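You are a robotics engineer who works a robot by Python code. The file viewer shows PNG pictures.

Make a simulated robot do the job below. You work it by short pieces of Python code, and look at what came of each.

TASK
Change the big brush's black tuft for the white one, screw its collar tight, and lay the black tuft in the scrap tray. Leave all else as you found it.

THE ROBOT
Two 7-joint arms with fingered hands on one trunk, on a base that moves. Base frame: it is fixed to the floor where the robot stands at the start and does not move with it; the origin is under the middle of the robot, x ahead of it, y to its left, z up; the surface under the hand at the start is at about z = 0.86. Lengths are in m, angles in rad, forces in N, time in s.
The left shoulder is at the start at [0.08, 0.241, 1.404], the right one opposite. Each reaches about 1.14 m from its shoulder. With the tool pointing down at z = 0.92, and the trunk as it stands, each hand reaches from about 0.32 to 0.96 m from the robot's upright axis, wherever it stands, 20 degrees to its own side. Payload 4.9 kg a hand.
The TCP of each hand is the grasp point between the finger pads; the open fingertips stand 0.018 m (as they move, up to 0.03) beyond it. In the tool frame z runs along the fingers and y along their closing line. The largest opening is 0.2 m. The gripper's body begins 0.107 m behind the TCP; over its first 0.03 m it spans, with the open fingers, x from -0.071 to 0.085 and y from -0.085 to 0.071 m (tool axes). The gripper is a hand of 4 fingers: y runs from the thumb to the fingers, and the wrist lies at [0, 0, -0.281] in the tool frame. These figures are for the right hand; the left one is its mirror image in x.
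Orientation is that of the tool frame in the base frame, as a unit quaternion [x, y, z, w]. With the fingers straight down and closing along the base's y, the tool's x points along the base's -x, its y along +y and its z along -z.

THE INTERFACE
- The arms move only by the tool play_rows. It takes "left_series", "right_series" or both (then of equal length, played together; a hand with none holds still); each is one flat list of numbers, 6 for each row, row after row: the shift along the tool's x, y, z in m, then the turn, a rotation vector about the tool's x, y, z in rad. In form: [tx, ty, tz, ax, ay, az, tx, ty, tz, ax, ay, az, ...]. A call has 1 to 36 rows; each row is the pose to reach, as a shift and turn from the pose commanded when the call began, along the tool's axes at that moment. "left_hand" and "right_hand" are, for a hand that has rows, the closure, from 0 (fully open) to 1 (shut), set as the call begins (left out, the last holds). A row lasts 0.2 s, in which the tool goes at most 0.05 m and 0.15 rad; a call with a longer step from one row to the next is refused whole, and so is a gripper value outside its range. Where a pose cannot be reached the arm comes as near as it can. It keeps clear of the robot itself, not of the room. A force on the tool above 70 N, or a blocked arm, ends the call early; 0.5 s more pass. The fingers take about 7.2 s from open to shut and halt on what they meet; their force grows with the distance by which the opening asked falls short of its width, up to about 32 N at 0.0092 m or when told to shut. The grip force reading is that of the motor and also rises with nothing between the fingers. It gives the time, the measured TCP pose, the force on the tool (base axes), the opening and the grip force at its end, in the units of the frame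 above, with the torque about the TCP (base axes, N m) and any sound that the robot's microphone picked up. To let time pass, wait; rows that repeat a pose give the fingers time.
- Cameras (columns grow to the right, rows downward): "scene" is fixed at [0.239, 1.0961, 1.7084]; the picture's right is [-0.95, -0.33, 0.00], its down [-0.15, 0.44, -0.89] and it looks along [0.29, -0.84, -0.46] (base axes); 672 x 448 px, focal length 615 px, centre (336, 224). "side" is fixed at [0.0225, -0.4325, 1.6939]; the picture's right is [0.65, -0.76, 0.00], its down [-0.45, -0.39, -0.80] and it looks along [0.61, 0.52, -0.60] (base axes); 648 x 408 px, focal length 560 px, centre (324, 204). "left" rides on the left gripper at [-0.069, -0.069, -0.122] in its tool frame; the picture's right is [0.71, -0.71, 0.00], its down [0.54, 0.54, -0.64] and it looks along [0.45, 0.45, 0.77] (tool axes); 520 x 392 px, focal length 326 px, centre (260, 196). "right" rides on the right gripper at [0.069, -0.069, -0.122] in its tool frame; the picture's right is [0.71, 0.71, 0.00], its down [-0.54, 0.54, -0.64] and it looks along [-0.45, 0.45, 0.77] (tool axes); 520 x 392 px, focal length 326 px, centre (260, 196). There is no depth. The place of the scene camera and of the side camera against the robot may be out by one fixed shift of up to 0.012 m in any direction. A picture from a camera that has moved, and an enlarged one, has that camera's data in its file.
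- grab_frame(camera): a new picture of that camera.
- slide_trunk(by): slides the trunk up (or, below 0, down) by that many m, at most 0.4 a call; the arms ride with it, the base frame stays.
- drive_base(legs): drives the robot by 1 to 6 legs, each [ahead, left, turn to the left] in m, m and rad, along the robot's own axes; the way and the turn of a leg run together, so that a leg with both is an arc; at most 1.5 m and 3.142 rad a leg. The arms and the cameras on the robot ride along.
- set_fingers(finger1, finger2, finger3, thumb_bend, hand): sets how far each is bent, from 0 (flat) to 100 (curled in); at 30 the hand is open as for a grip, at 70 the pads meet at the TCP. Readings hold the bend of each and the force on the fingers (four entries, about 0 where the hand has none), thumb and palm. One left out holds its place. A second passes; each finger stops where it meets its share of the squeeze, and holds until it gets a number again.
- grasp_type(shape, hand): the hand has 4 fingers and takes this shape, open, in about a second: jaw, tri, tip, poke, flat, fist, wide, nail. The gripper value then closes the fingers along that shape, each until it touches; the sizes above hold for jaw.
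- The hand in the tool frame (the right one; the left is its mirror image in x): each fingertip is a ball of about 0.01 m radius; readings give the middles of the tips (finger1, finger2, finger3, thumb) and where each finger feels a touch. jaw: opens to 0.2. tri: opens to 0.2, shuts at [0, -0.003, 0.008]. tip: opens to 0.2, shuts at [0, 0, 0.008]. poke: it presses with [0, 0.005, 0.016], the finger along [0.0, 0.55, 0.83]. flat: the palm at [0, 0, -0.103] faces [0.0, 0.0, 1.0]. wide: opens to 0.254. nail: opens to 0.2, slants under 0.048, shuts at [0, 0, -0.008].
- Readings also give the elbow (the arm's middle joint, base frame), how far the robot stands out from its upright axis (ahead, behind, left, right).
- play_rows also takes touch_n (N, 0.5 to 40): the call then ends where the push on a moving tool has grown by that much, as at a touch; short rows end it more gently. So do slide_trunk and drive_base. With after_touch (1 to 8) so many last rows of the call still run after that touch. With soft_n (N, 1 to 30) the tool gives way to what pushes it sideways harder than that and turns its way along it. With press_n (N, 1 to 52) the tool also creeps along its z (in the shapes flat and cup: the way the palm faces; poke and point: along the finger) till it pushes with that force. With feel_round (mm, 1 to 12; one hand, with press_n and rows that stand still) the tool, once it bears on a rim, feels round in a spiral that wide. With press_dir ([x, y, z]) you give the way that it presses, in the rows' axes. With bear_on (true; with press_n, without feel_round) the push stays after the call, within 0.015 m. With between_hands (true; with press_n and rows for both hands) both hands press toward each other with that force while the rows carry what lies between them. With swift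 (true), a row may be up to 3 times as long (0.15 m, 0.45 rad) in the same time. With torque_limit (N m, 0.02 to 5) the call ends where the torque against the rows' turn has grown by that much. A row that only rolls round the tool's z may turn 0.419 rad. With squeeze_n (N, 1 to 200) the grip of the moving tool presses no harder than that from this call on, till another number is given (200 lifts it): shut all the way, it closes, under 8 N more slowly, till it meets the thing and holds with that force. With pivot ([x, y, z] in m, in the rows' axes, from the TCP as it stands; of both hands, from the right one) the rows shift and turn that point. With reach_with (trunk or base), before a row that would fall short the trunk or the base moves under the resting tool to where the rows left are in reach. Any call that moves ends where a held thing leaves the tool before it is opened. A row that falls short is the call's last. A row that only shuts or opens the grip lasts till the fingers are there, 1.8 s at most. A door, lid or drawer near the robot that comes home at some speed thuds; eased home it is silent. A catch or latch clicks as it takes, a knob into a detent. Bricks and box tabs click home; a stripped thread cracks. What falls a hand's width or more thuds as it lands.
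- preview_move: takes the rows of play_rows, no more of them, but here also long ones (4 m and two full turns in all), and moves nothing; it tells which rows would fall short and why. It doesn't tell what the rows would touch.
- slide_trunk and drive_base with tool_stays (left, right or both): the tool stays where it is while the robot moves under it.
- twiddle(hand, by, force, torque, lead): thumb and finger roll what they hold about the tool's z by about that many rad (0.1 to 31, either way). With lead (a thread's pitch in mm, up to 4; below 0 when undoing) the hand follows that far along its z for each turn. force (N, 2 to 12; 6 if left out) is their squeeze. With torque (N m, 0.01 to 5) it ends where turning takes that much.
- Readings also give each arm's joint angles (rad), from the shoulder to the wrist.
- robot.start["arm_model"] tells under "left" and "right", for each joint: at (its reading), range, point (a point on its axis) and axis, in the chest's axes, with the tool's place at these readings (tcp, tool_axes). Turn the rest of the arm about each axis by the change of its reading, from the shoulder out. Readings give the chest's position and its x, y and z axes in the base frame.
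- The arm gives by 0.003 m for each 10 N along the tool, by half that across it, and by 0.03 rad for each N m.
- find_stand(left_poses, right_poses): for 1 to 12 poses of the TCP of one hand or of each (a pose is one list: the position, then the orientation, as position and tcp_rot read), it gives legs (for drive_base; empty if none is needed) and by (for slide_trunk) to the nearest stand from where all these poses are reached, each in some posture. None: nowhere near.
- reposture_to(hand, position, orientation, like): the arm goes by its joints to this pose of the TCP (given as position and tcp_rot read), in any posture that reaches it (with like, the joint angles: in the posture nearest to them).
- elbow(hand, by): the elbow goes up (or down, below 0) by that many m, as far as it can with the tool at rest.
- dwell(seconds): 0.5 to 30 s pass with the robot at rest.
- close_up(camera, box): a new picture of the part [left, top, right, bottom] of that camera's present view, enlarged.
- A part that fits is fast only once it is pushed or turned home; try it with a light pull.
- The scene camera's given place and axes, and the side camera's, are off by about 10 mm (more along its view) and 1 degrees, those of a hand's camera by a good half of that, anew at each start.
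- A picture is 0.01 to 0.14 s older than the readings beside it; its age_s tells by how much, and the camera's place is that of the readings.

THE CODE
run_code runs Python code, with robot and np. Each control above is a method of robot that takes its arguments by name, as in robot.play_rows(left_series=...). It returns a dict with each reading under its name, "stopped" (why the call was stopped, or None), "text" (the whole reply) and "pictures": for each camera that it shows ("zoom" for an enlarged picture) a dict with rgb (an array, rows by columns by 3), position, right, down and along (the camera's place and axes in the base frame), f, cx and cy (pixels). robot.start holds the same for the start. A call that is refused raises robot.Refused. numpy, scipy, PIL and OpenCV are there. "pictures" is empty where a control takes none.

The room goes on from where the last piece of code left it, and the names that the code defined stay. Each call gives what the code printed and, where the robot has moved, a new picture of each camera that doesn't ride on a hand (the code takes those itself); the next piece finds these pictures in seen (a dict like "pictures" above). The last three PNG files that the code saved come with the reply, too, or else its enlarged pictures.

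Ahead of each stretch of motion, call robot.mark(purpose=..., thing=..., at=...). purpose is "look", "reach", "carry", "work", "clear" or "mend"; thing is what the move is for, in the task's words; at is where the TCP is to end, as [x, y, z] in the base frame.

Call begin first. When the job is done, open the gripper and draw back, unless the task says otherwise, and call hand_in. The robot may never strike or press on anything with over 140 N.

Request:
begin()

```text
The code runs in /workdir/runs/start0.
clock: 0.0
left_position: [0.6756, 0.515, 1.1582]
left_tcp_rot: [0.0, 1.0, 0.0, 0.0]
left_wrist_force: [0.7, 0.6, -0.1]
left_ft_torque: [0.01, 0.0, 0.0]
left_grip_width: 0.1998
left_finger_force: 0.0
left_shape: jaw
left_bend: [30.0, 30.0, 30.0, 30.0]
left_finger forces: [0.0, 0.0, 0.0, 0.0, 0.0, 0.1]
left_fingertips: [[-0.1103, -0.0005, 0.0082], [0.0, 0.1099, 0.0078], [0.1098, -0.0003, 0.008], [-0.0006, -0.1101, 0.0083]]
left_joint angles: [1.203, 1.517, -1.433, 1.628, -1.62, 1.709, -1.152]
left_elbow: [0.2794, 0.6424, 1.3851]
right_position: [0.6108, -0.4509, 1.2013]
right_tcp_rot: [0.0, 1.0, 0.0, -0.001]
right_wrist_force: [-0.4, 0.7, -0.7]
right_ft_torque: [-0.02, -0.01, 0.02]
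right_grip_width: 0.1997
right_finger_force: 0.1
right_shape: jaw
right_bend: [30.0, 30.0, 30.0, 30.0]
right_finger forces: [0.0, 0.0, 0.0, 0.0, 0.0, 0.0]
right_fingertips: [[0.1094, -0.0006, 0.0085], [-0.0007, 0.1089, 0.0079], [-0.1092, 0.0004, 0.0081], [-0.0004, -0.11, 0.0088]]
right_joint angles: [1.216, 1.375, -1.222, 1.892, 1.484, -1.958, -0.948]
right_elbow: [0.2714, -0.6409, 1.3306]
trunk travel left (down, up): [-0.422, 0.418]
robot x, y, heading: [0.0006, 0.0023, 0.005]
stands out: [0.796, 0.3, 0.721, 0.73]
chest position: [0.0055, -0.0005, 1.4044]
chest axes: [[1.0, 0.0, -0.0041], [0.0, 1.0, -0.0001], [0.0041, 0.0001, 1.0]]
at 0 s; pictures: scene, side
```

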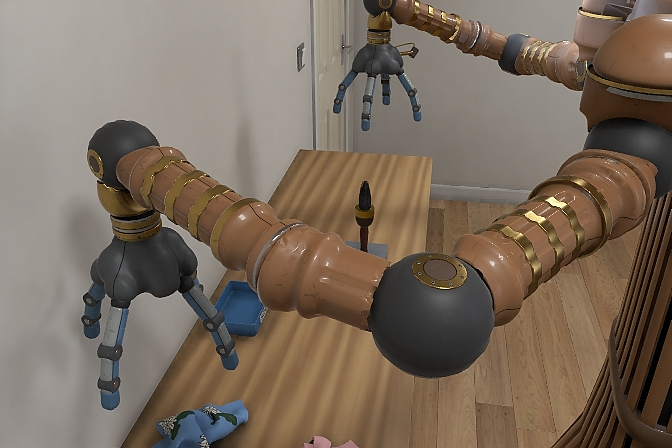

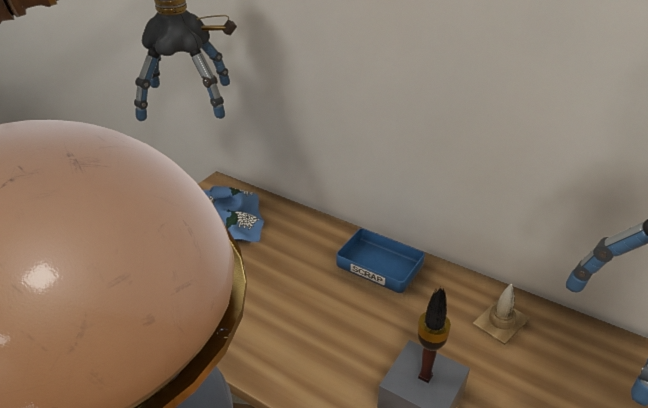

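```python
from PIL import Image
def save(p,name,scale=1):
    im=Image.fromarray(np.asarray(p['rgb']).astype(np.uint8))
    if scale!=1: im=im.resize((int(im.width*scale),int(im.height*scale)),Image.LANCZOS)
    im.save(name)
print(robot.start.keys())
r=robot.close_up(camera='side',box=[370,265,550,408]); print(r['text']); z1=r['pictures']['zoom']; save(z1,'z1.png')
print({k:v for k,v in z1.items() if k!='rgb'}, z1['rgb'].shape)
r=robot.grab_frame(camera='right'); pr=r['pictures']['right']; save(pr,'r.png',2)
r=robot.grab_frame(camera='left'); pl=r['pictures']['left']; save(pl,'l.png',2)
```

```text
dict_keys(['stopped', 'text', 'clock', 'left_position', 'left_tcp_rot', 'left_wrist_force', 'left_ft_torque', 'left_grip_width', 'left_finger_force', 'left_shape', 'left_bend', 'left_finger forces', 'left_fingertips', 'left_joint angles', 'left_elbow', 'right_position', 'right_tcp_rot', 'right_wrist_force', 'right_ft_torque', 'right_grip_width', 'right_finger_force', 'right_shape', 'right_bend', 'right_finger forces', 'right_fingertips', 'right_joint angles', 'right_elbow', 'trunk travel left (down, up)', 'robot x, y, heading', 'stands out', 'chest position', 'chest axes', 'pictures', 'arm_model'])
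2.85 times; it has an f, cx and cy of its own
{'position': array([ 0.0225, -0.4325,  1.6939]), 'right': array([ 0.6526, -0.7577,  0.    ]), 'down': array([-0.4521, -0.3893, -0.8026]), 'along': array([ 0.6081,  0.5237, -0.5966]), 'f': 1599.1, 'cx': -64.0, 'cy': -174.0, 'age_s': 0.082} (408, 648, 3)
at 0 s; pictures: z1.png, r.png, l.png
```

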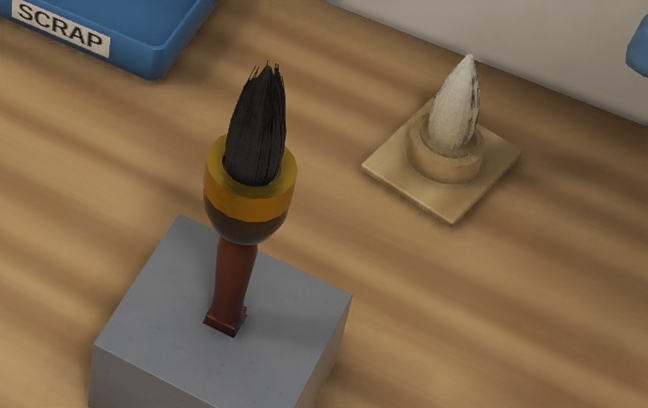

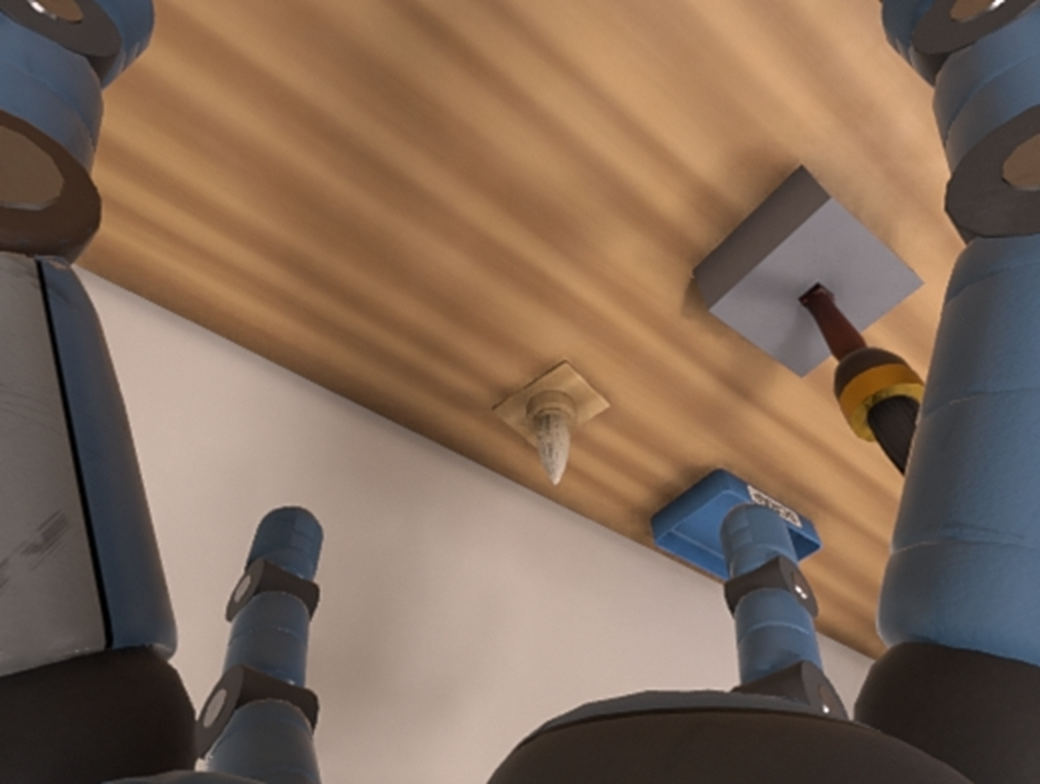

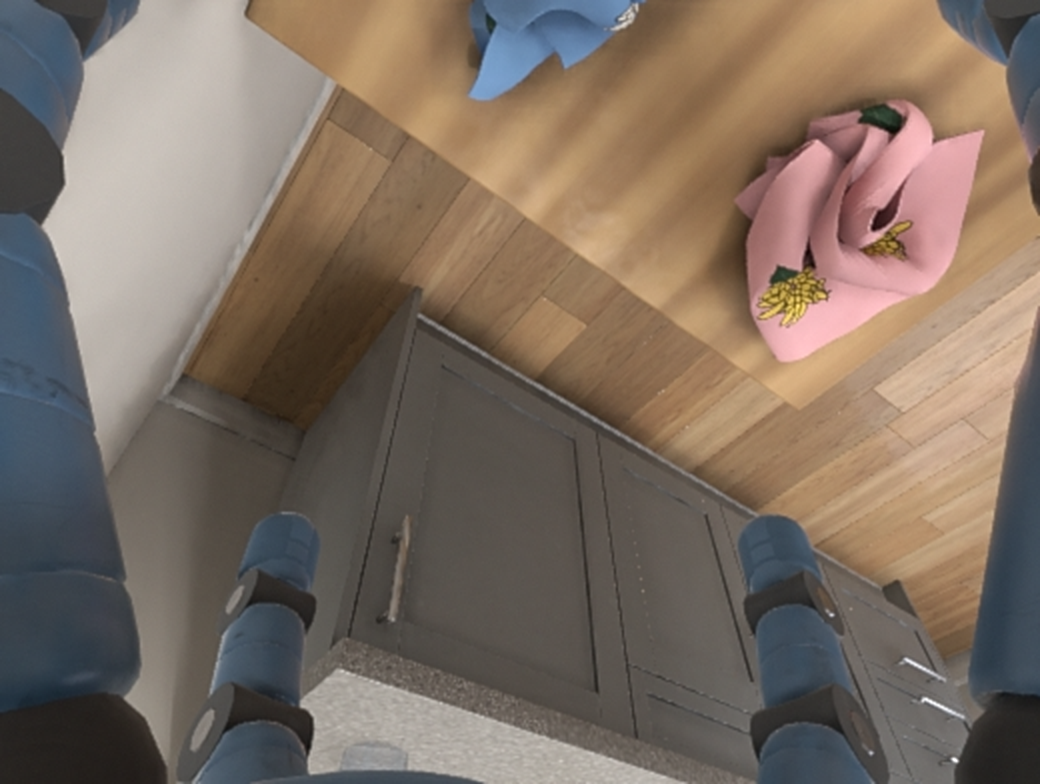

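```python
def zoom(cam,box,name=None,scale=1):
    r=robot.close_up(camera=cam,box=box); z=r['pictures']['zoom']
    if name: save(z,name,scale)
    return z
zs1=zoom('side',[380,280,492,352],'a.png',2)
zs2=zoom('side',[450,275,562,347],'b.png',2)
zc1=zoom('scene',[305,172,425,262],'c.png',2)
for z in (zs1,zs2,zc1): print({k:v for k,v in z.items() if k!='rgb'}, z['rgb'].shape)
```

```text
{'position': array([ 0.0225, -0.4325,  1.6939]), 'right': array([ 0.6526, -0.7577,  0.    ]), 'down': array([-0.4521, -0.3893, -0.8026]), 'along': array([ 0.6081,  0.5237, -0.5966]), 'f': 3176.1, 'cx': -310.7, 'cy': -430.7, 'age_s': 0.082} (408, 648, 3)
{'position': array([ 0.0225, -0.4325,  1.6939]), 'right': array([ 0.6526, -0.7577,  0.    ]), 'down': array([-0.4521, -0.3893, -0.8026]), 'along': array([ 0.6081,  0.5237, -0.5966]), 'f': 3176.1, 'cx': -707.3, 'cy': -402.3, 'age_s': 0.082} (408, 648, 3)
{'position': array([0.239 , 1.0961, 1.7084]), 'right': array([-0.9456, -0.3252,  0.    ]), 'down': array([-0.1499,  0.436 , -0.8874]), 'along': array([ 0.2886, -0.8391, -0.4611]), 'f': 3063.5, 'cx': 191.6, 'cy': 258.8, 'age_s': 0.095} (448, 672, 3)
at 0 s; pictures: a.png, b.png, c.png
```

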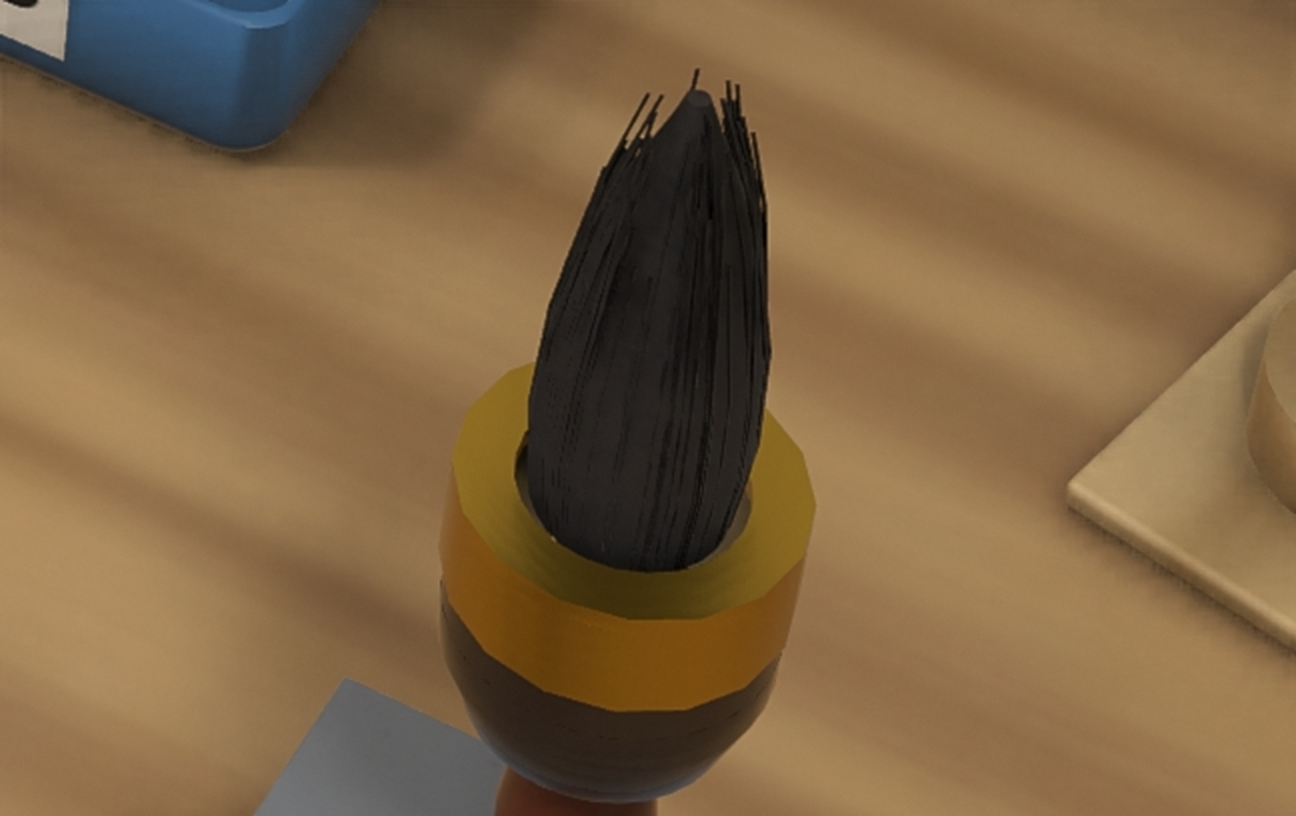

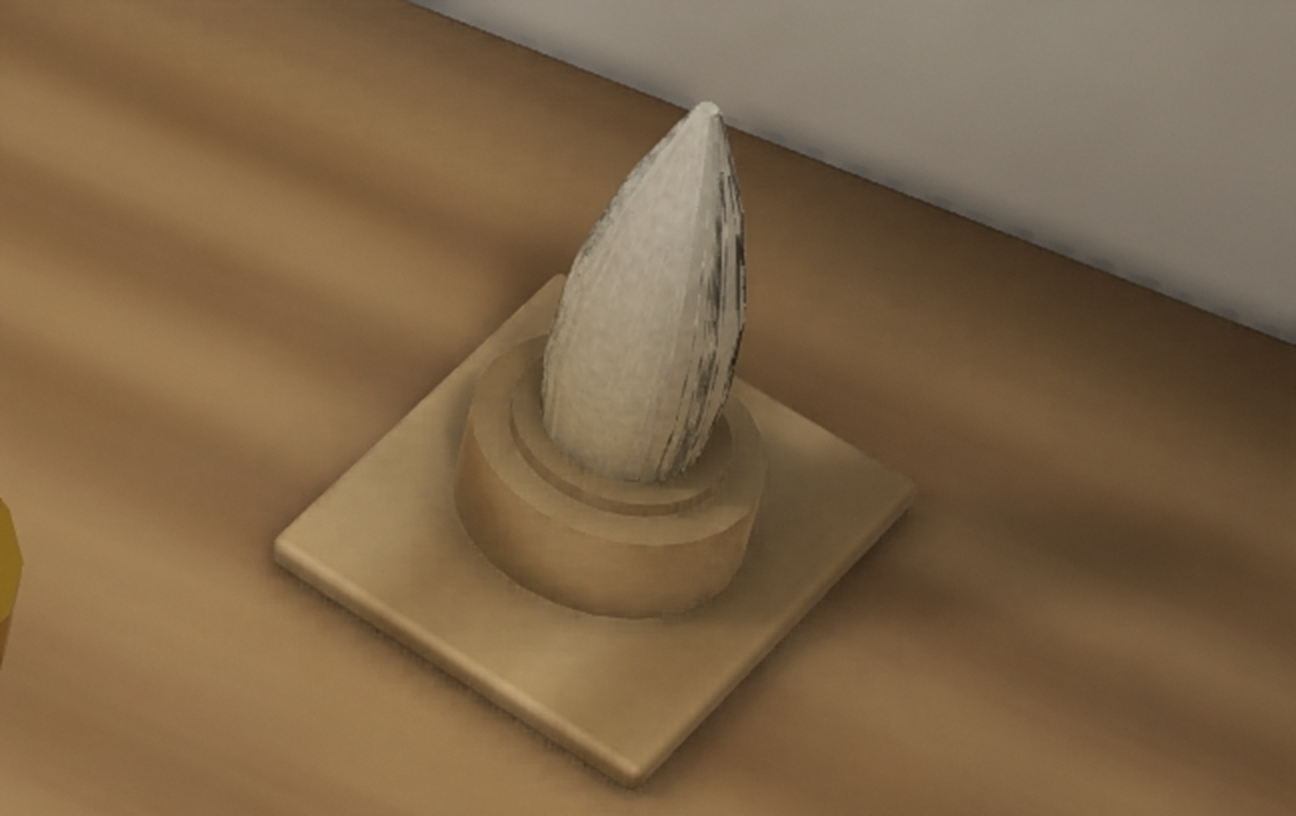

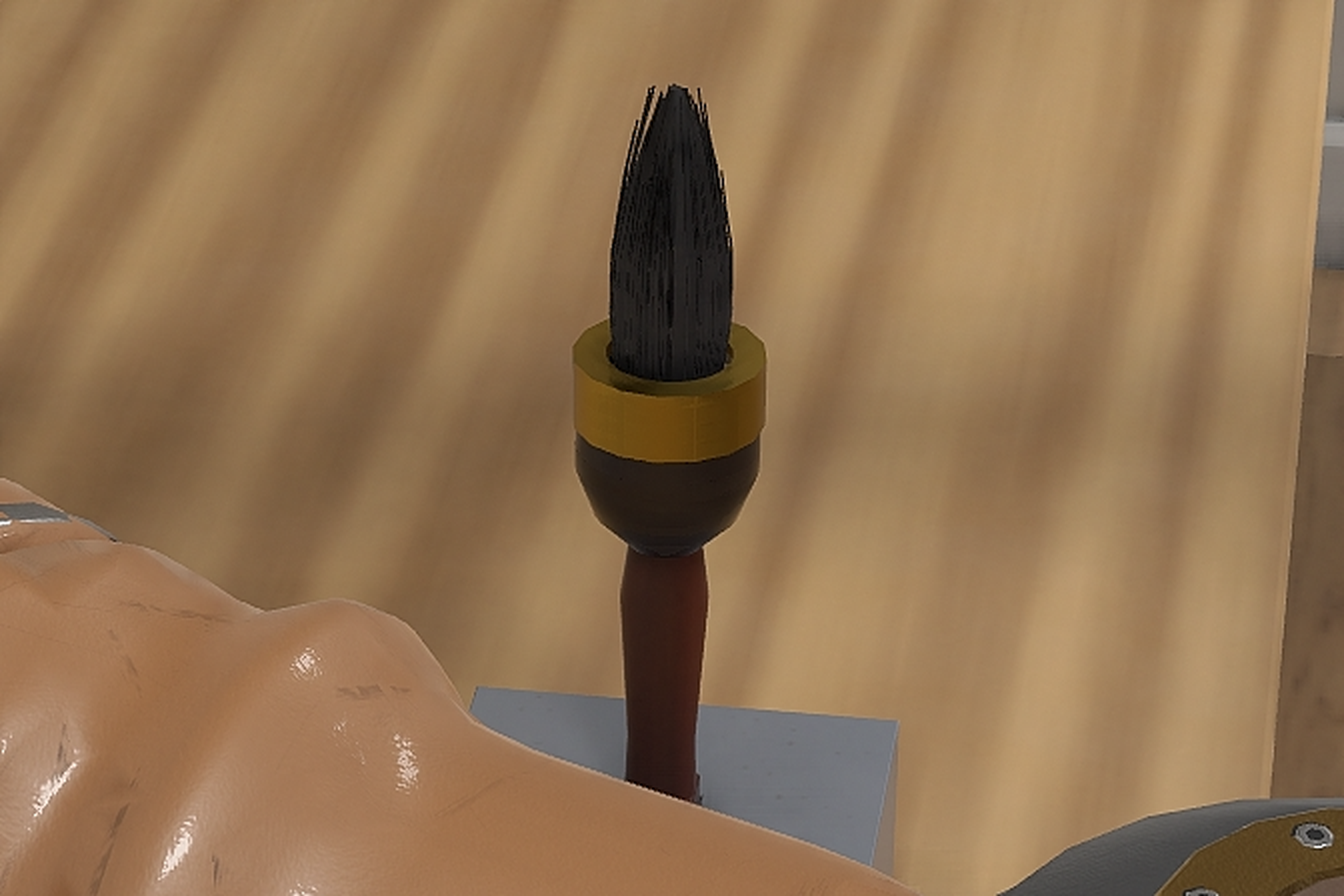

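```python
zr1=zoom('right',[380,135,500,245],'a.png',2)
zr2=zoom('right',[230,170,325,250],'b.png',2)
zr3=zoom('right',[310,220,425,305],'c.png',2)
for z in (zr1,zr2,zr3): print({k:v for k,v in z.items() if k!='rgb'}, z['rgb'].shape)
```

```text
{'position': array([ 0.5412, -0.5214,  1.3241]), 'right': array([-7.066e-01,  7.076e-01,  1.000e-04]), 'down': array([0.5429, 0.5419, 0.6415]), 'along': array([ 0.4539,  0.4533, -0.7671]), 'f': 1160.7, 'cx': -381.5, 'cy': 217.4, 'age_s': 0.046} (392, 520, 3)
{'position': array([ 0.5412, -0.5214,  1.3241]), 'right': array([-7.066e-01,  7.076e-01,  1.000e-04]), 'down': array([0.5429, 0.5419, 0.6415]), 'along': array([ 0.4539,  0.4533, -0.7671]), 'f': 1595.9, 'cx': 174.2, 'cy': 127.4, 'age_s': 0.046} (392, 520, 3)
{'position': array([ 0.5412, -0.5214,  1.3241]), 'right': array([-7.066e-01,  7.076e-01,  1.000e-04]), 'down': array([0.5429, 0.5419, 0.6415]), 'along': array([ 0.4539,  0.4533, -0.7671]), 'f': 1472.7, 'cx': -226.1, 'cy': -104.7, 'age_s': 0.046} (392, 520, 3)
at 0 s; pictures: a.png, b.png, c.png
```

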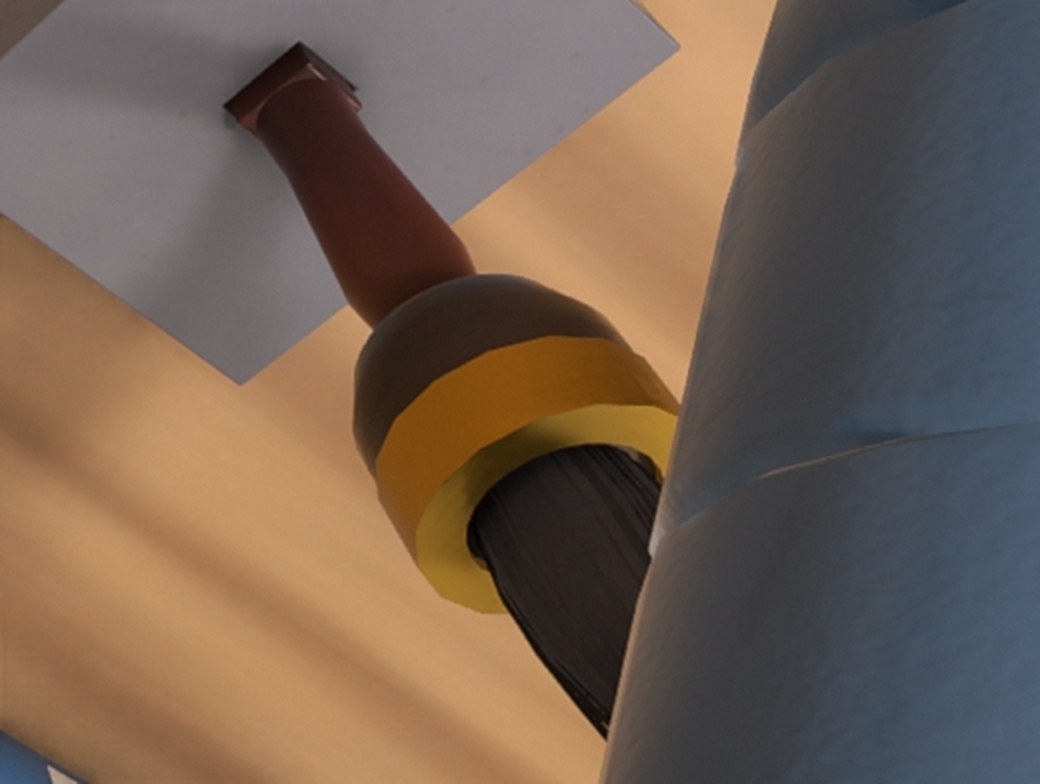

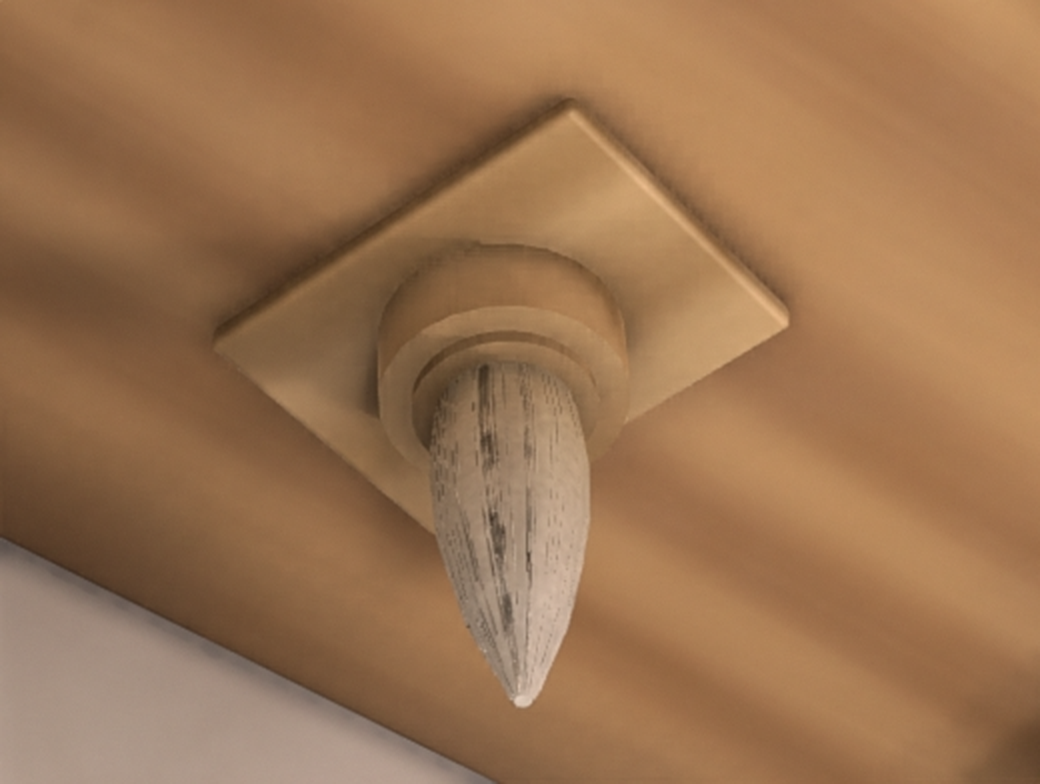

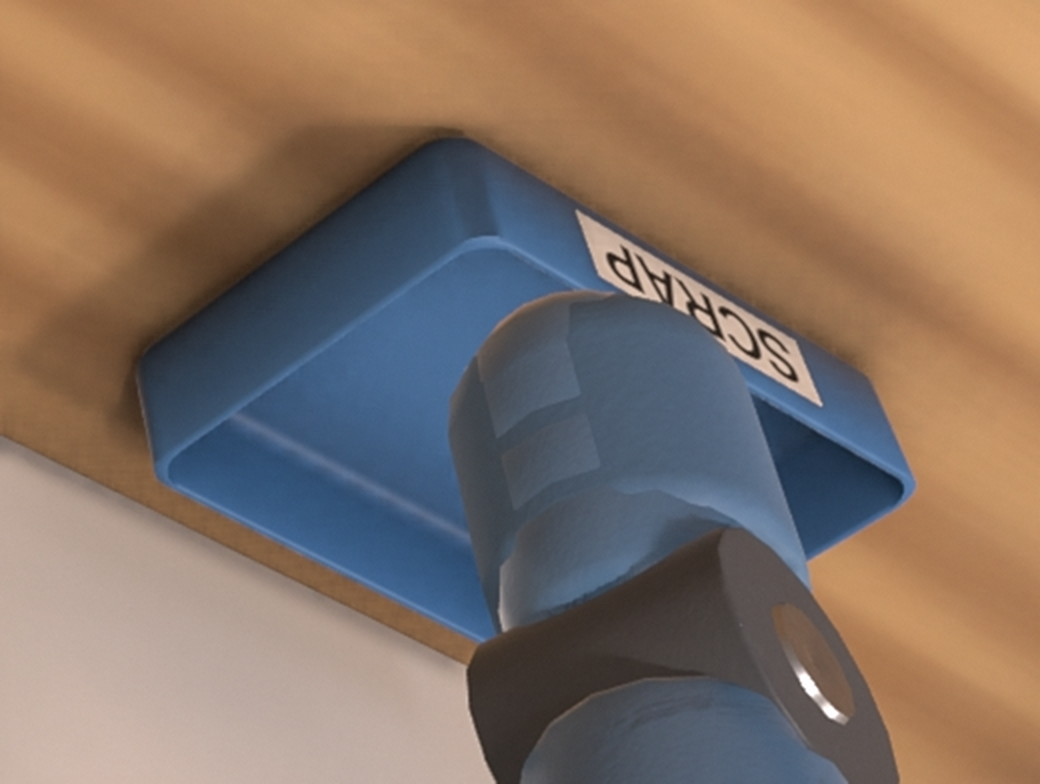

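```python
def ray(p,u,v,s=1):
    u=(u+0.5)/s-0.5 if s!=1 else u; v=(v+0.5)/s-0.5 if s!=1 else v
    d=np.array(p['along'])+np.array(p['right'])*(u-p['cx'])/p['f']+np.array(p['down'])*(v-p['cy'])/p['f']
    return np.array(p['position'],float), d/np.linalg.norm(d)
def tri(*rays):
    A=np.zeros((3,3));b=np.zeros(3)
    for o,d in rays:
        M=np.eye(3)-np.outer(d,d);A+=M;b+=M@o
    x=np.linalg.solve(A,b)
    return x.round(4),[round(float(np.linalg.norm((np.eye(3)-np.outer(d,d))@(x-o))),4) for o,d in rays]
def onz(r,z):
    o,d=r; return (o+d*(z-o[2])/d[2]).round(4)
def proj(p,x,s=1):
    q=np.array(x)-p['position']; w=q@p['along']
    return np.array([(p['cx']+p['f']*(q@p['right'])/w)*s,(p['cy']+p['f']*(q@p['down'])/w)*s])
print('black tip',tri(ray(zs1,698,98,2),ray(zc1,676,88,2)))
print('collar top',tri(ray(zs1,634,485,2),ray(zc1,669,354,2)))
print('collar top3',tri(ray(zs1,634,485,2),ray(zc1,669,354,2),ray(zr1,567,510,2)))
print('collar top r-s',tri(ray(zs1,634,485,2),ray(zr1,567,510,2)))
print('collar top r-c',tri(ray(zc1,669,354,2),ray(zr1,567,510,2)))
print('white tip',tri(ray(zs2,708,107,2),ray(zr2,523,702,2)))
print('plate c1',tri(ray(zs2,634,772,2),ray(zr2,570,108,2)))
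print('plate c2',tri(ray(zs2,275,542,2),ray(zr2,789,322,2)))
print('plate c3',tri(ray(zs2,918,485,2),ray(zr2,214,346,2)))
print('block far-left',tri(ray(z1,180,214),ray(zr1,241,385,2)))
print('block far-right',tri(ray(z1,352,296),ray(pr,709,309,2),ray(zc1,477,686,2)))
print('block near-left',tri(ray(z1,93,344),ray(zr1,680,46,2)))
print('block near-right',tri(ray(pr,831,198,2),ray(zc1,897,720,2)))
zt=zoom('side',[325,220,437,300],'a.png',2)
print({k:v for k,v in zt.items() if k!='rgb'})
zb=zoom('side',[370,335,482,408],'b.png',2)
zrb=zoom('right',[335,70,475,195],'c.png',2)
print(robot.start['arm_model'])
```

```text
black tip (array([ 0.5913, -0.1819,  1.1185]), [0.0201, 0.0201])
collar top (array([ 0.5904, -0.1837,  1.0479]), [0.0212, 0.0212])
collar top3 (array([ 0.5812, -0.1865,  1.0473]), [0.0141, 0.0292, 0.0162])
collar top r-s (array([ 0.5677, -0.1851,  1.0396]), [0.0018, 0.0018])
collar top r-c (array([ 0.5871, -0.1934,  1.0531]), [0.0222, 0.0222])
white tip (array([ 0.8107, -0.2105,  0.955 ]), [0.0016, 0.0016])
plate c1 (array([ 0.7646, -0.2408,  0.857 ]), [0.0008, 0.0008])
plate c2 (array([ 0.7704, -0.1714,  0.8564]), [0.0011, 0.0011])
plate c3 (array([ 0.8493, -0.2506,  0.8626]), [0.0005, 0.0005])
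block far-left (array([ 0.6147, -0.1222,  0.9085]), [0.0012, 0.0012])
block far-right (array([ 0.6431, -0.2344,  0.9185]), [0.0158, 0.0159, 0.031])
block near-left (array([ 0.5053, -0.1361,  0.9056]), [0.0012, 0.0012])
block near-right (array([ 0.5428, -0.2578,  0.9298]), [0.0206, 0.0206])
{'position': array([ 0.0225, -0.4325,  1.6939]), 'right': array([ 0.6526, -0.7577,  0.    ]), 'down': array([-0.4521, -0.3893, -0.8026]), 'along': array([ 0.6081,  0.5237, -0.5966]), 'f': 2858.5, 'cx': 33.3, 'cy': -81.6, 'age_s': 0.082}
{'left': {'at': [1.20236, 1.51599, -1.43274, 1.62769, -1.61932, 1.7092, -1.15262], 'range': [[-1.8675, 1.8675], [-1.15192, 2.16421], [-2.56563, 2.56563], [0.03491, 2.56563], [-2.86234, 2.86234], [-2.00713, 2.00713], [-3.00197, 3.00197]], 'point': [[0.0737, 0.2407, 0.1108], [0.0742, 0.2408, 0.0005], [0.1225, 0.3657, -0.0066], [0.2735, 0.6428, -0.0174], [0.41, 0.6274, -0.0003], [0.6638, 0.5145, 0.0401], [0.6643, 0.5145, -0.0299]], 'axis': [[-0.0041, -0.0001, 1.0], [0.9329, -0.3602, 0.0038], [-0.3599, -0.9315, 0.0532], [0.1129, -0.1001, -0.9886], [-0.9042, 0.4021, -0.144], [0.406, 0.9139, 0.0029], [-0.0068, -0.0002, 1.0]], 'slides': [False, False, False, False, False, False, False], 'tcp': [0.6657, 0.5146, -0.2406], 'tool_axes': [[-1.0, -0.0002, -0.0068], [-0.0002, 1.0, 0.0002], [0.0068, 0.0002, -1.0]]}, 'right': {'at': [1.21649, 1.37567, -1.22173, 1.89141, 1.48336, -1.95774, -0.94789], 'range': [[-1.8675, 1.8675], [-1.15192, 2.16421], [-2.56563, 2.56563], [0.03491, 2.56563], [-2.86234, 2.86234], [-2.00713, 2.00713], [-3.00197, 3.00197]], 'point': [[0.0737, -0.2411, 0.1107], [0.0742, -0.2411, 0.0004], [0.1199, -0.3646, -0.0254], [0.2641, -0.6417, -0.0717], [0.3883, -0.603, -0.0243], [0.5987, -0.4514, 0.0832], [0.5992, -0.4514, 0.0132]], 'axis': [[0.0041, 0.0001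, -1.0], [-0.9379, -0.3469, -0.0039], [0.3411, -0.9201, -0.1926], [-0.2614, -0.2897, 0.9207], [0.7494, 0.5403, 0.3827], [0.5832, -0.8123, 0.0047], [0.0075, -0.0005, -1.0]], 'slides': [False, False, False, False, False, False, False], 'tcp': [0.6008, -0.4515, -0.1975], 'tool_axes': [[-1.0, 0.0002, -0.0075], [0.0002, 1.0, -0.0005], [0.0075, -0.0005, -1.0]]}}
at 0 s; pictures: a.png, b.png, c.png
```

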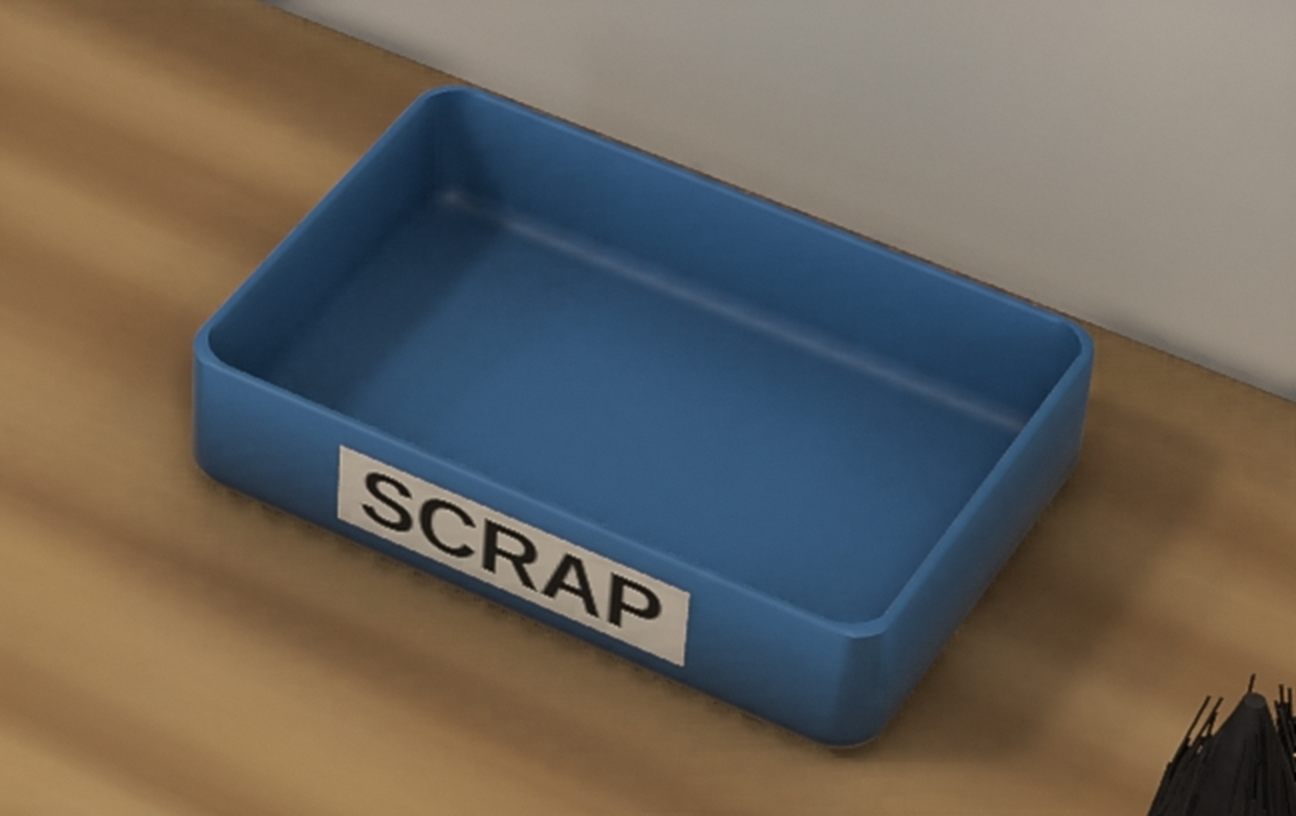

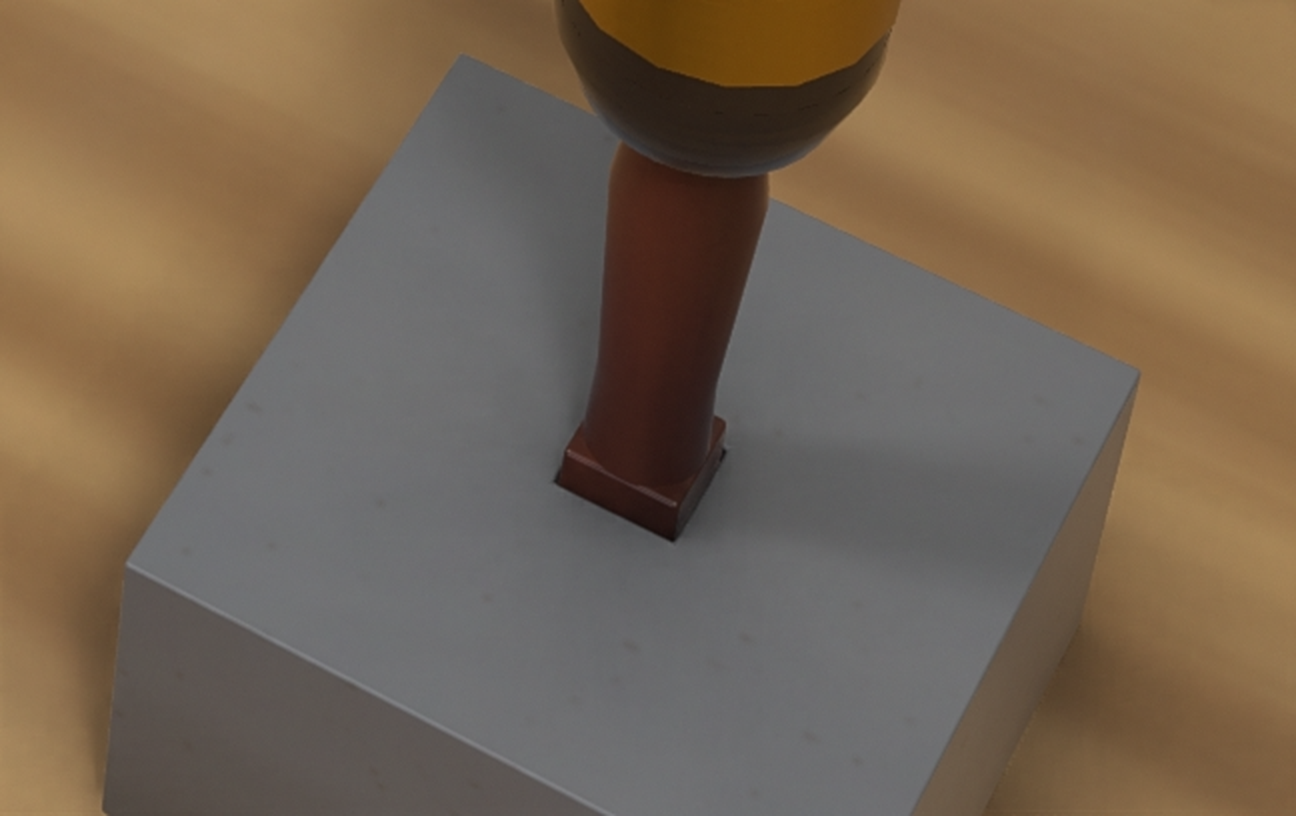

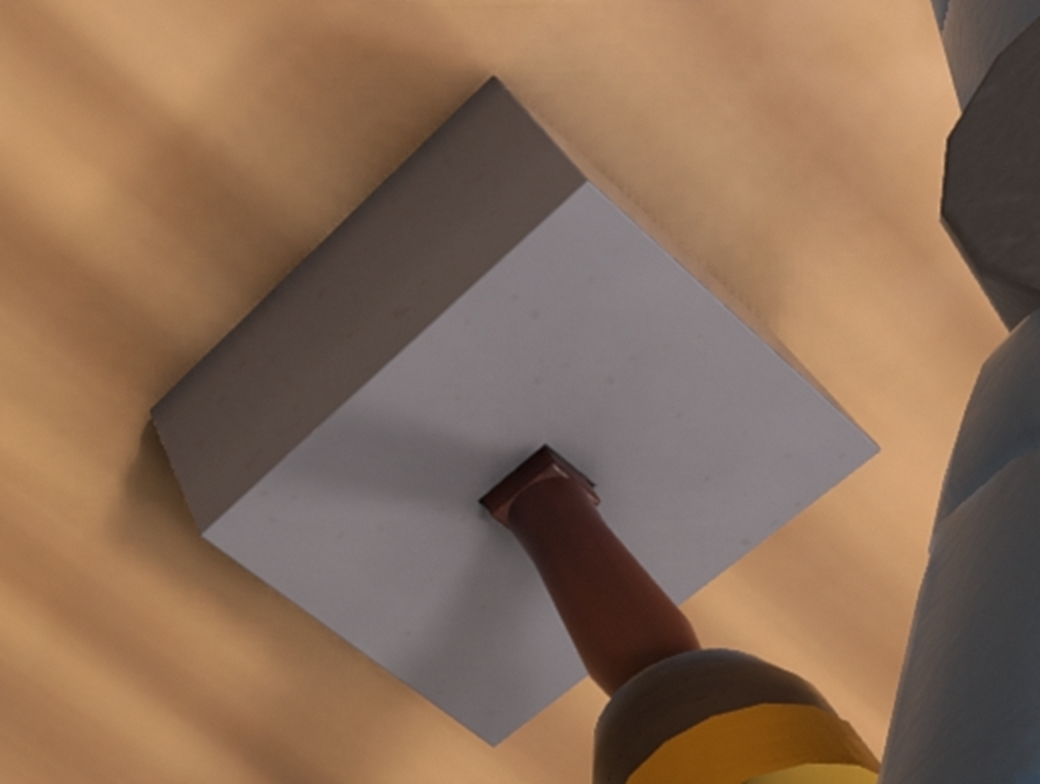

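```python
from scipy.spatial.transform import Rotation as Rot
from scipy.optimize import least_squares
ps=robot.start['pictures']['side']
print('wall',[onz(ray(ps,u,v),0.855) for u,v in [(216,171),(647,337)]], onz(ray(zs2,410,0,2),0.855), onz(ray(zs2,1296,346,2),0.855))
print('wall r',[onz(ray(pr,u,v,2),0.855) for u,v in [(80,267),(500,470),(875,657)]])
print('tray',tri(ray(zt,868,630,2),ray(zr3,482,240,2)),tri(ray(zt,1088,335,2),ray(zr3,162,478,2)),tri(ray(zt,200,345,2),ray(zr3,910,490,2)))
print([onz(ray(zt,u,v,2),0.888) for u,v in [(868,630),(1088,335),(445,88),(200,345)]])
V=[(816,503),(803,452),(798,556),(756,596),(690,619),(615,617),(545,595),(487,558),(457,510),(452,462),(468,410),(505,372)]
P=np.array([onz(ray(zs1,u,v,2),1.04) for u,v in V])
s=least_squares(lambda q:np.hypot(P[:,0]-q[0],P[:,1]-q[1])-q[2],[0.57,-0.18,0.02]);print(s.x,s.fun.round(4))
print(np.degrees(np.arctan2(P[:,1]-s.x[1],P[:,0]-s.x[0])).round(0)%30)
print('block',tri(ray(zb,462,55,2),ray(zrb,494,746,2)),tri(ray(zb,1140,373,2),ray(zrb,202,535,2)),tri(ray(zb,127,565,2),ray(zrb,880,449,2)))
print('foot',tri(ray(zb,676,541,2),ray(zrb,546,444,2)),tri(ray(zb,553,482,2),ray(zrb,596,485,2)),tri(ray(zb,728,451,2),ray(zrb,478,502,2)))
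last=robot.start
R0=Rot.from_quat([0,1,0,0])
def Ry(yaw): return Rot.from_euler('z',yaw)*R0
cmd={h:[np.array(last[h+'_position']),Rot.from_quat(last[h+'_tcp_rot'])] for h in('left','right')}
def rel(h,p,R):
    p0,Rc=cmd[h]
    return list(Rc.inv().apply(np.array(p)-p0))+list((Rc.inv()*R).as_rotvec())
r=robot.preview_move(left_series=rel('left',[0.568,-0.185,1.16],Ry(-2.2))+rel('left',[0.568,-0.185,1.04],Ry(-2.4)))
print(r)
```

```text
wall [array([0.7997, 0.6252, 0.855 ]), array([ 0.9572, -0.4382,  0.855 ])] [ 0.9095 -0.1239  0.855 ] [ 0.9324 -0.2856  0.855 ]
wall r [array([ 0.9768, -0.5897,  0.855 ]), array([ 0.9084, -0.1849,  0.855 ]), array([0.8096, 0.4587, 0.855 ])]
tray (array([ 0.7492, -0.0178,  0.8831]), [0.0022, 0.0022]) (array([ 0.85  , -0.0044,  0.8868]), [0.0017, 0.0017]) (array([0.7287, 0.139 , 0.8805]), [0.0032, 0.0032])
[array([ 0.7475, -0.0186,  0.888 ]), array([ 0.8511, -0.0038,  0.888 ]), array([0.8279, 0.1499, 0.888 ]), array([0.7261, 0.1365, 0.888 ])]
[ 0.56969131 -0.18317516  0.02419293] [ 0.0003  0.0004 -0.0002 -0.0004 -0.0002 -0.0002  0.0001  0.0008  0.0004
 -0.0004 -0.0005 -0.0001]
[ 2. 23.  8. 15. 20. 27.  4. 13. 22.  3.  8. 17.]
block (array([ 0.6149, -0.1218,  0.9081]), [0.0014, 0.0014]) (array([ 0.6301, -0.2329,  0.9104]), [0.0004, 0.0004]) (array([ 0.5055, -0.1366,  0.9061]), [0.0011, 0.0011])
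foot (array([ 0.5598, -0.196 ,  0.9092]), [0.0008, 0.0008]) (array([ 0.5571, -0.1765,  0.9082]), [0.001, 0.001]) (array([ 0.5789, -0.193 ,  0.9086]), [0.0005, 0.0005])
{'stopped': None, 'text': 'every row is in reach\nleft fingertips at the last pose, as now bent (base frame): [[0.485, -0.26, 1.033], [0.641, -0.266, 1.032], [0.648, -0.111, 1.032], [0.492, -0.104, 1.033]]', 'every row is in reach': '', 'left fingertips at the last pose, as now bent (base frame)': [[0.485, -0.26, 1.033], [0.641, -0.266, 1.032], [0.648, -0.111, 1.032], [0.492, -0.104, 1.033]], 'pictures': {}}
at 0 s; pictures: scene, side
```

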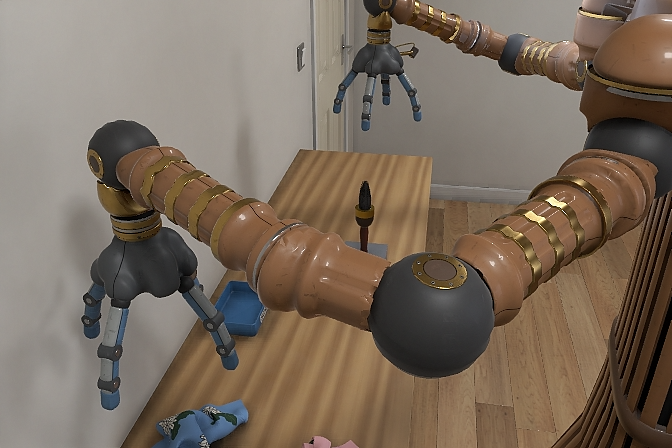

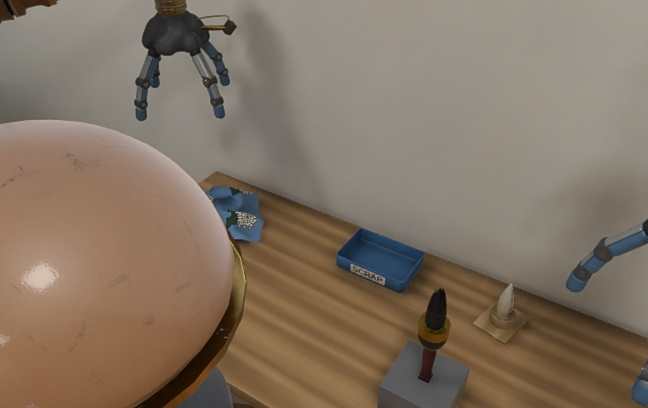

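```python
def yaw_of(q,near=0.0):
    M=(Rot.from_quat(q)*R0.inv()).as_matrix(); y=np.arctan2(M[1,0],M[0,0])
    return y+2*np.pi*np.round((near-y)/(2*np.pi))
C={h:dict(p=np.array(last[h+'_position'],float),yaw=yaw_of(last[h+'_tcp_rot'])) for h in('left','right')}
def path(h,wps,vmax=0.04,wmax=0.125,blend=0.04,n=None):
    # wps: list of (x,y,z,yaw); rounded corners, eased ends
    pts=[np.r_[C[h]['p'],C[h]['yaw']]]+[np.array(w,float) for w in wps]
    dense=[pts[0]]
    for i in range(1,len(pts)-1):
        a,b,c=pts[i-1],pts[i],pts[i+1]
        la=np.linalg.norm((b-a)[:3]);lc=np.linalg.norm((c-b)[:3])
        p0=b+(a-b)*min(0.5,blend/la);p2=b+(c-b)*min(0.5,blend/lc)
        dense+= [ (1-t)**2*p0+2*t*(1-t)*b+t*t*p2 for t in np.linspace(0,1,20)]
    dense.append(pts[-1]);D=np.array(dense);d=np.diff(D,axis=0)
    cost=np.maximum(np.linalg.norm(d[:,:3],axis=1)/vmax,np.abs(d[:,3])/wmax)+1e-9
    S=np.r_[0,np.cumsum(cost)]
    if n is None: n=int(np.ceil(S[-1]+2))
    w=np.ones(n)
    if n>=5: w[0]=w[-1]=0.3;w[1]=w[-2]=0.7
    s=np.cumsum(w)/w.sum()*S[-1]
    return np.array([np.interp(s,S,D[:,k]) for k in range(4)]).T
def rows(h,W):
    Ri=Ry(C[h]['yaw']).inv()
    return [float(x) for w in W for x in list(Ri.apply(np.array(w[:3])-C[h]['p']))+[0,0,-(w[3]-C[h]['yaw'])]]
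def show(r,h):
    print('t',r['clock'],'stopped',r['stopped'])
    for k in ['position','tcp_rot','wrist_force','ft_torque','grip_width','finger_force','bend','finger forces','fingertips','joint angles']:
        print(' ',k,r.get(h+'_'+k))
    known=set(robot.start.keys())
    for k in r:
        if k not in known: print('  +',k,r[k])
def play(h,W,grip=None,**kw):
    global last
    a={h+'_series':rows(h,W)}
    if grip is not None: a[h+'_hand']=grip
    r=robot.play_rows(**a,**kw); last=r
    if r['stopped'] or 'press_n' in kw or 'soft_n' in kw:
        C[h]['p']=np.array(r[h+'_position'],float); C[h]['yaw']=yaw_of(r[h+'_tcp_rot'],W[-1][3])
    else:
        C[h]['p']=np.array(W[-1][:3],float); C[h]['yaw']=float(W[-1][3])
    show(r,h); return r
def tips(r,h):
    return np.array(r[h+'_position'])+Rot.from_quat(r[h+'_tcp_rot']).apply(np.array(r[h+'_fingertips']))
W=path('left',[(0.568,-0.185,1.155,-2.1)],vmax=0.04)
print(len(W)); print(robot.preview_move(left_series=rows('left',W))['text'])
robot.mark(purpose='reach',thing="the brush's collar",at=[0.568,-0.185,1.04])
r=play('left',W,grip=0.55); hover=r
l1=robot.grab_frame(camera='left')['pictures']['left']; save(l1,'a.png',2)
zs3=zoom('side',[360,225,530,360],'b.png',2)
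r1=robot.grab_frame(camera='right')['pictures']['right']; save(r1,'c.png',2)
```

```text
20
every row is in reach
left fingertips at the last pose, as now bent (base frame): [[0.511, -0.28, 1.148], [0.661, -0.241, 1.147], [0.622, -0.09, 1.147], [0.472, -0.13, 1.148]]
t 5.0 stopped None
  position [0.5654, -0.1862, 1.1539]
  tcp_rot [0.867, 0.499, -0.001, 0.0]
  wrist_force [0.4, 1.2, 0.1]
  ft_torque [-0.06, 0.0, 0.01]
  grip_width 0.0898
  finger_force 0.2
  bend [52.0, 52.0, 52.0, 52.0]
  finger forces [0.1, 0.1, 0.0, 0.0, 0.0, 0.0]
  fingertips [[-0.0547, -0.0008, 0.0071], [0.0011, 0.0543, 0.0083], [0.0555, -0.0005, 0.0077], [0.0001, -0.0545, 0.0087]]
  joint angles [0.066, 1.564, -1.482, 1.662, -1.571, 1.658, -2.072]
  + left joints allow a turn about the tool's z of [0.873, -5.061]
at 5 s; pictures: scene, side, a.png, b.png, c.png
```

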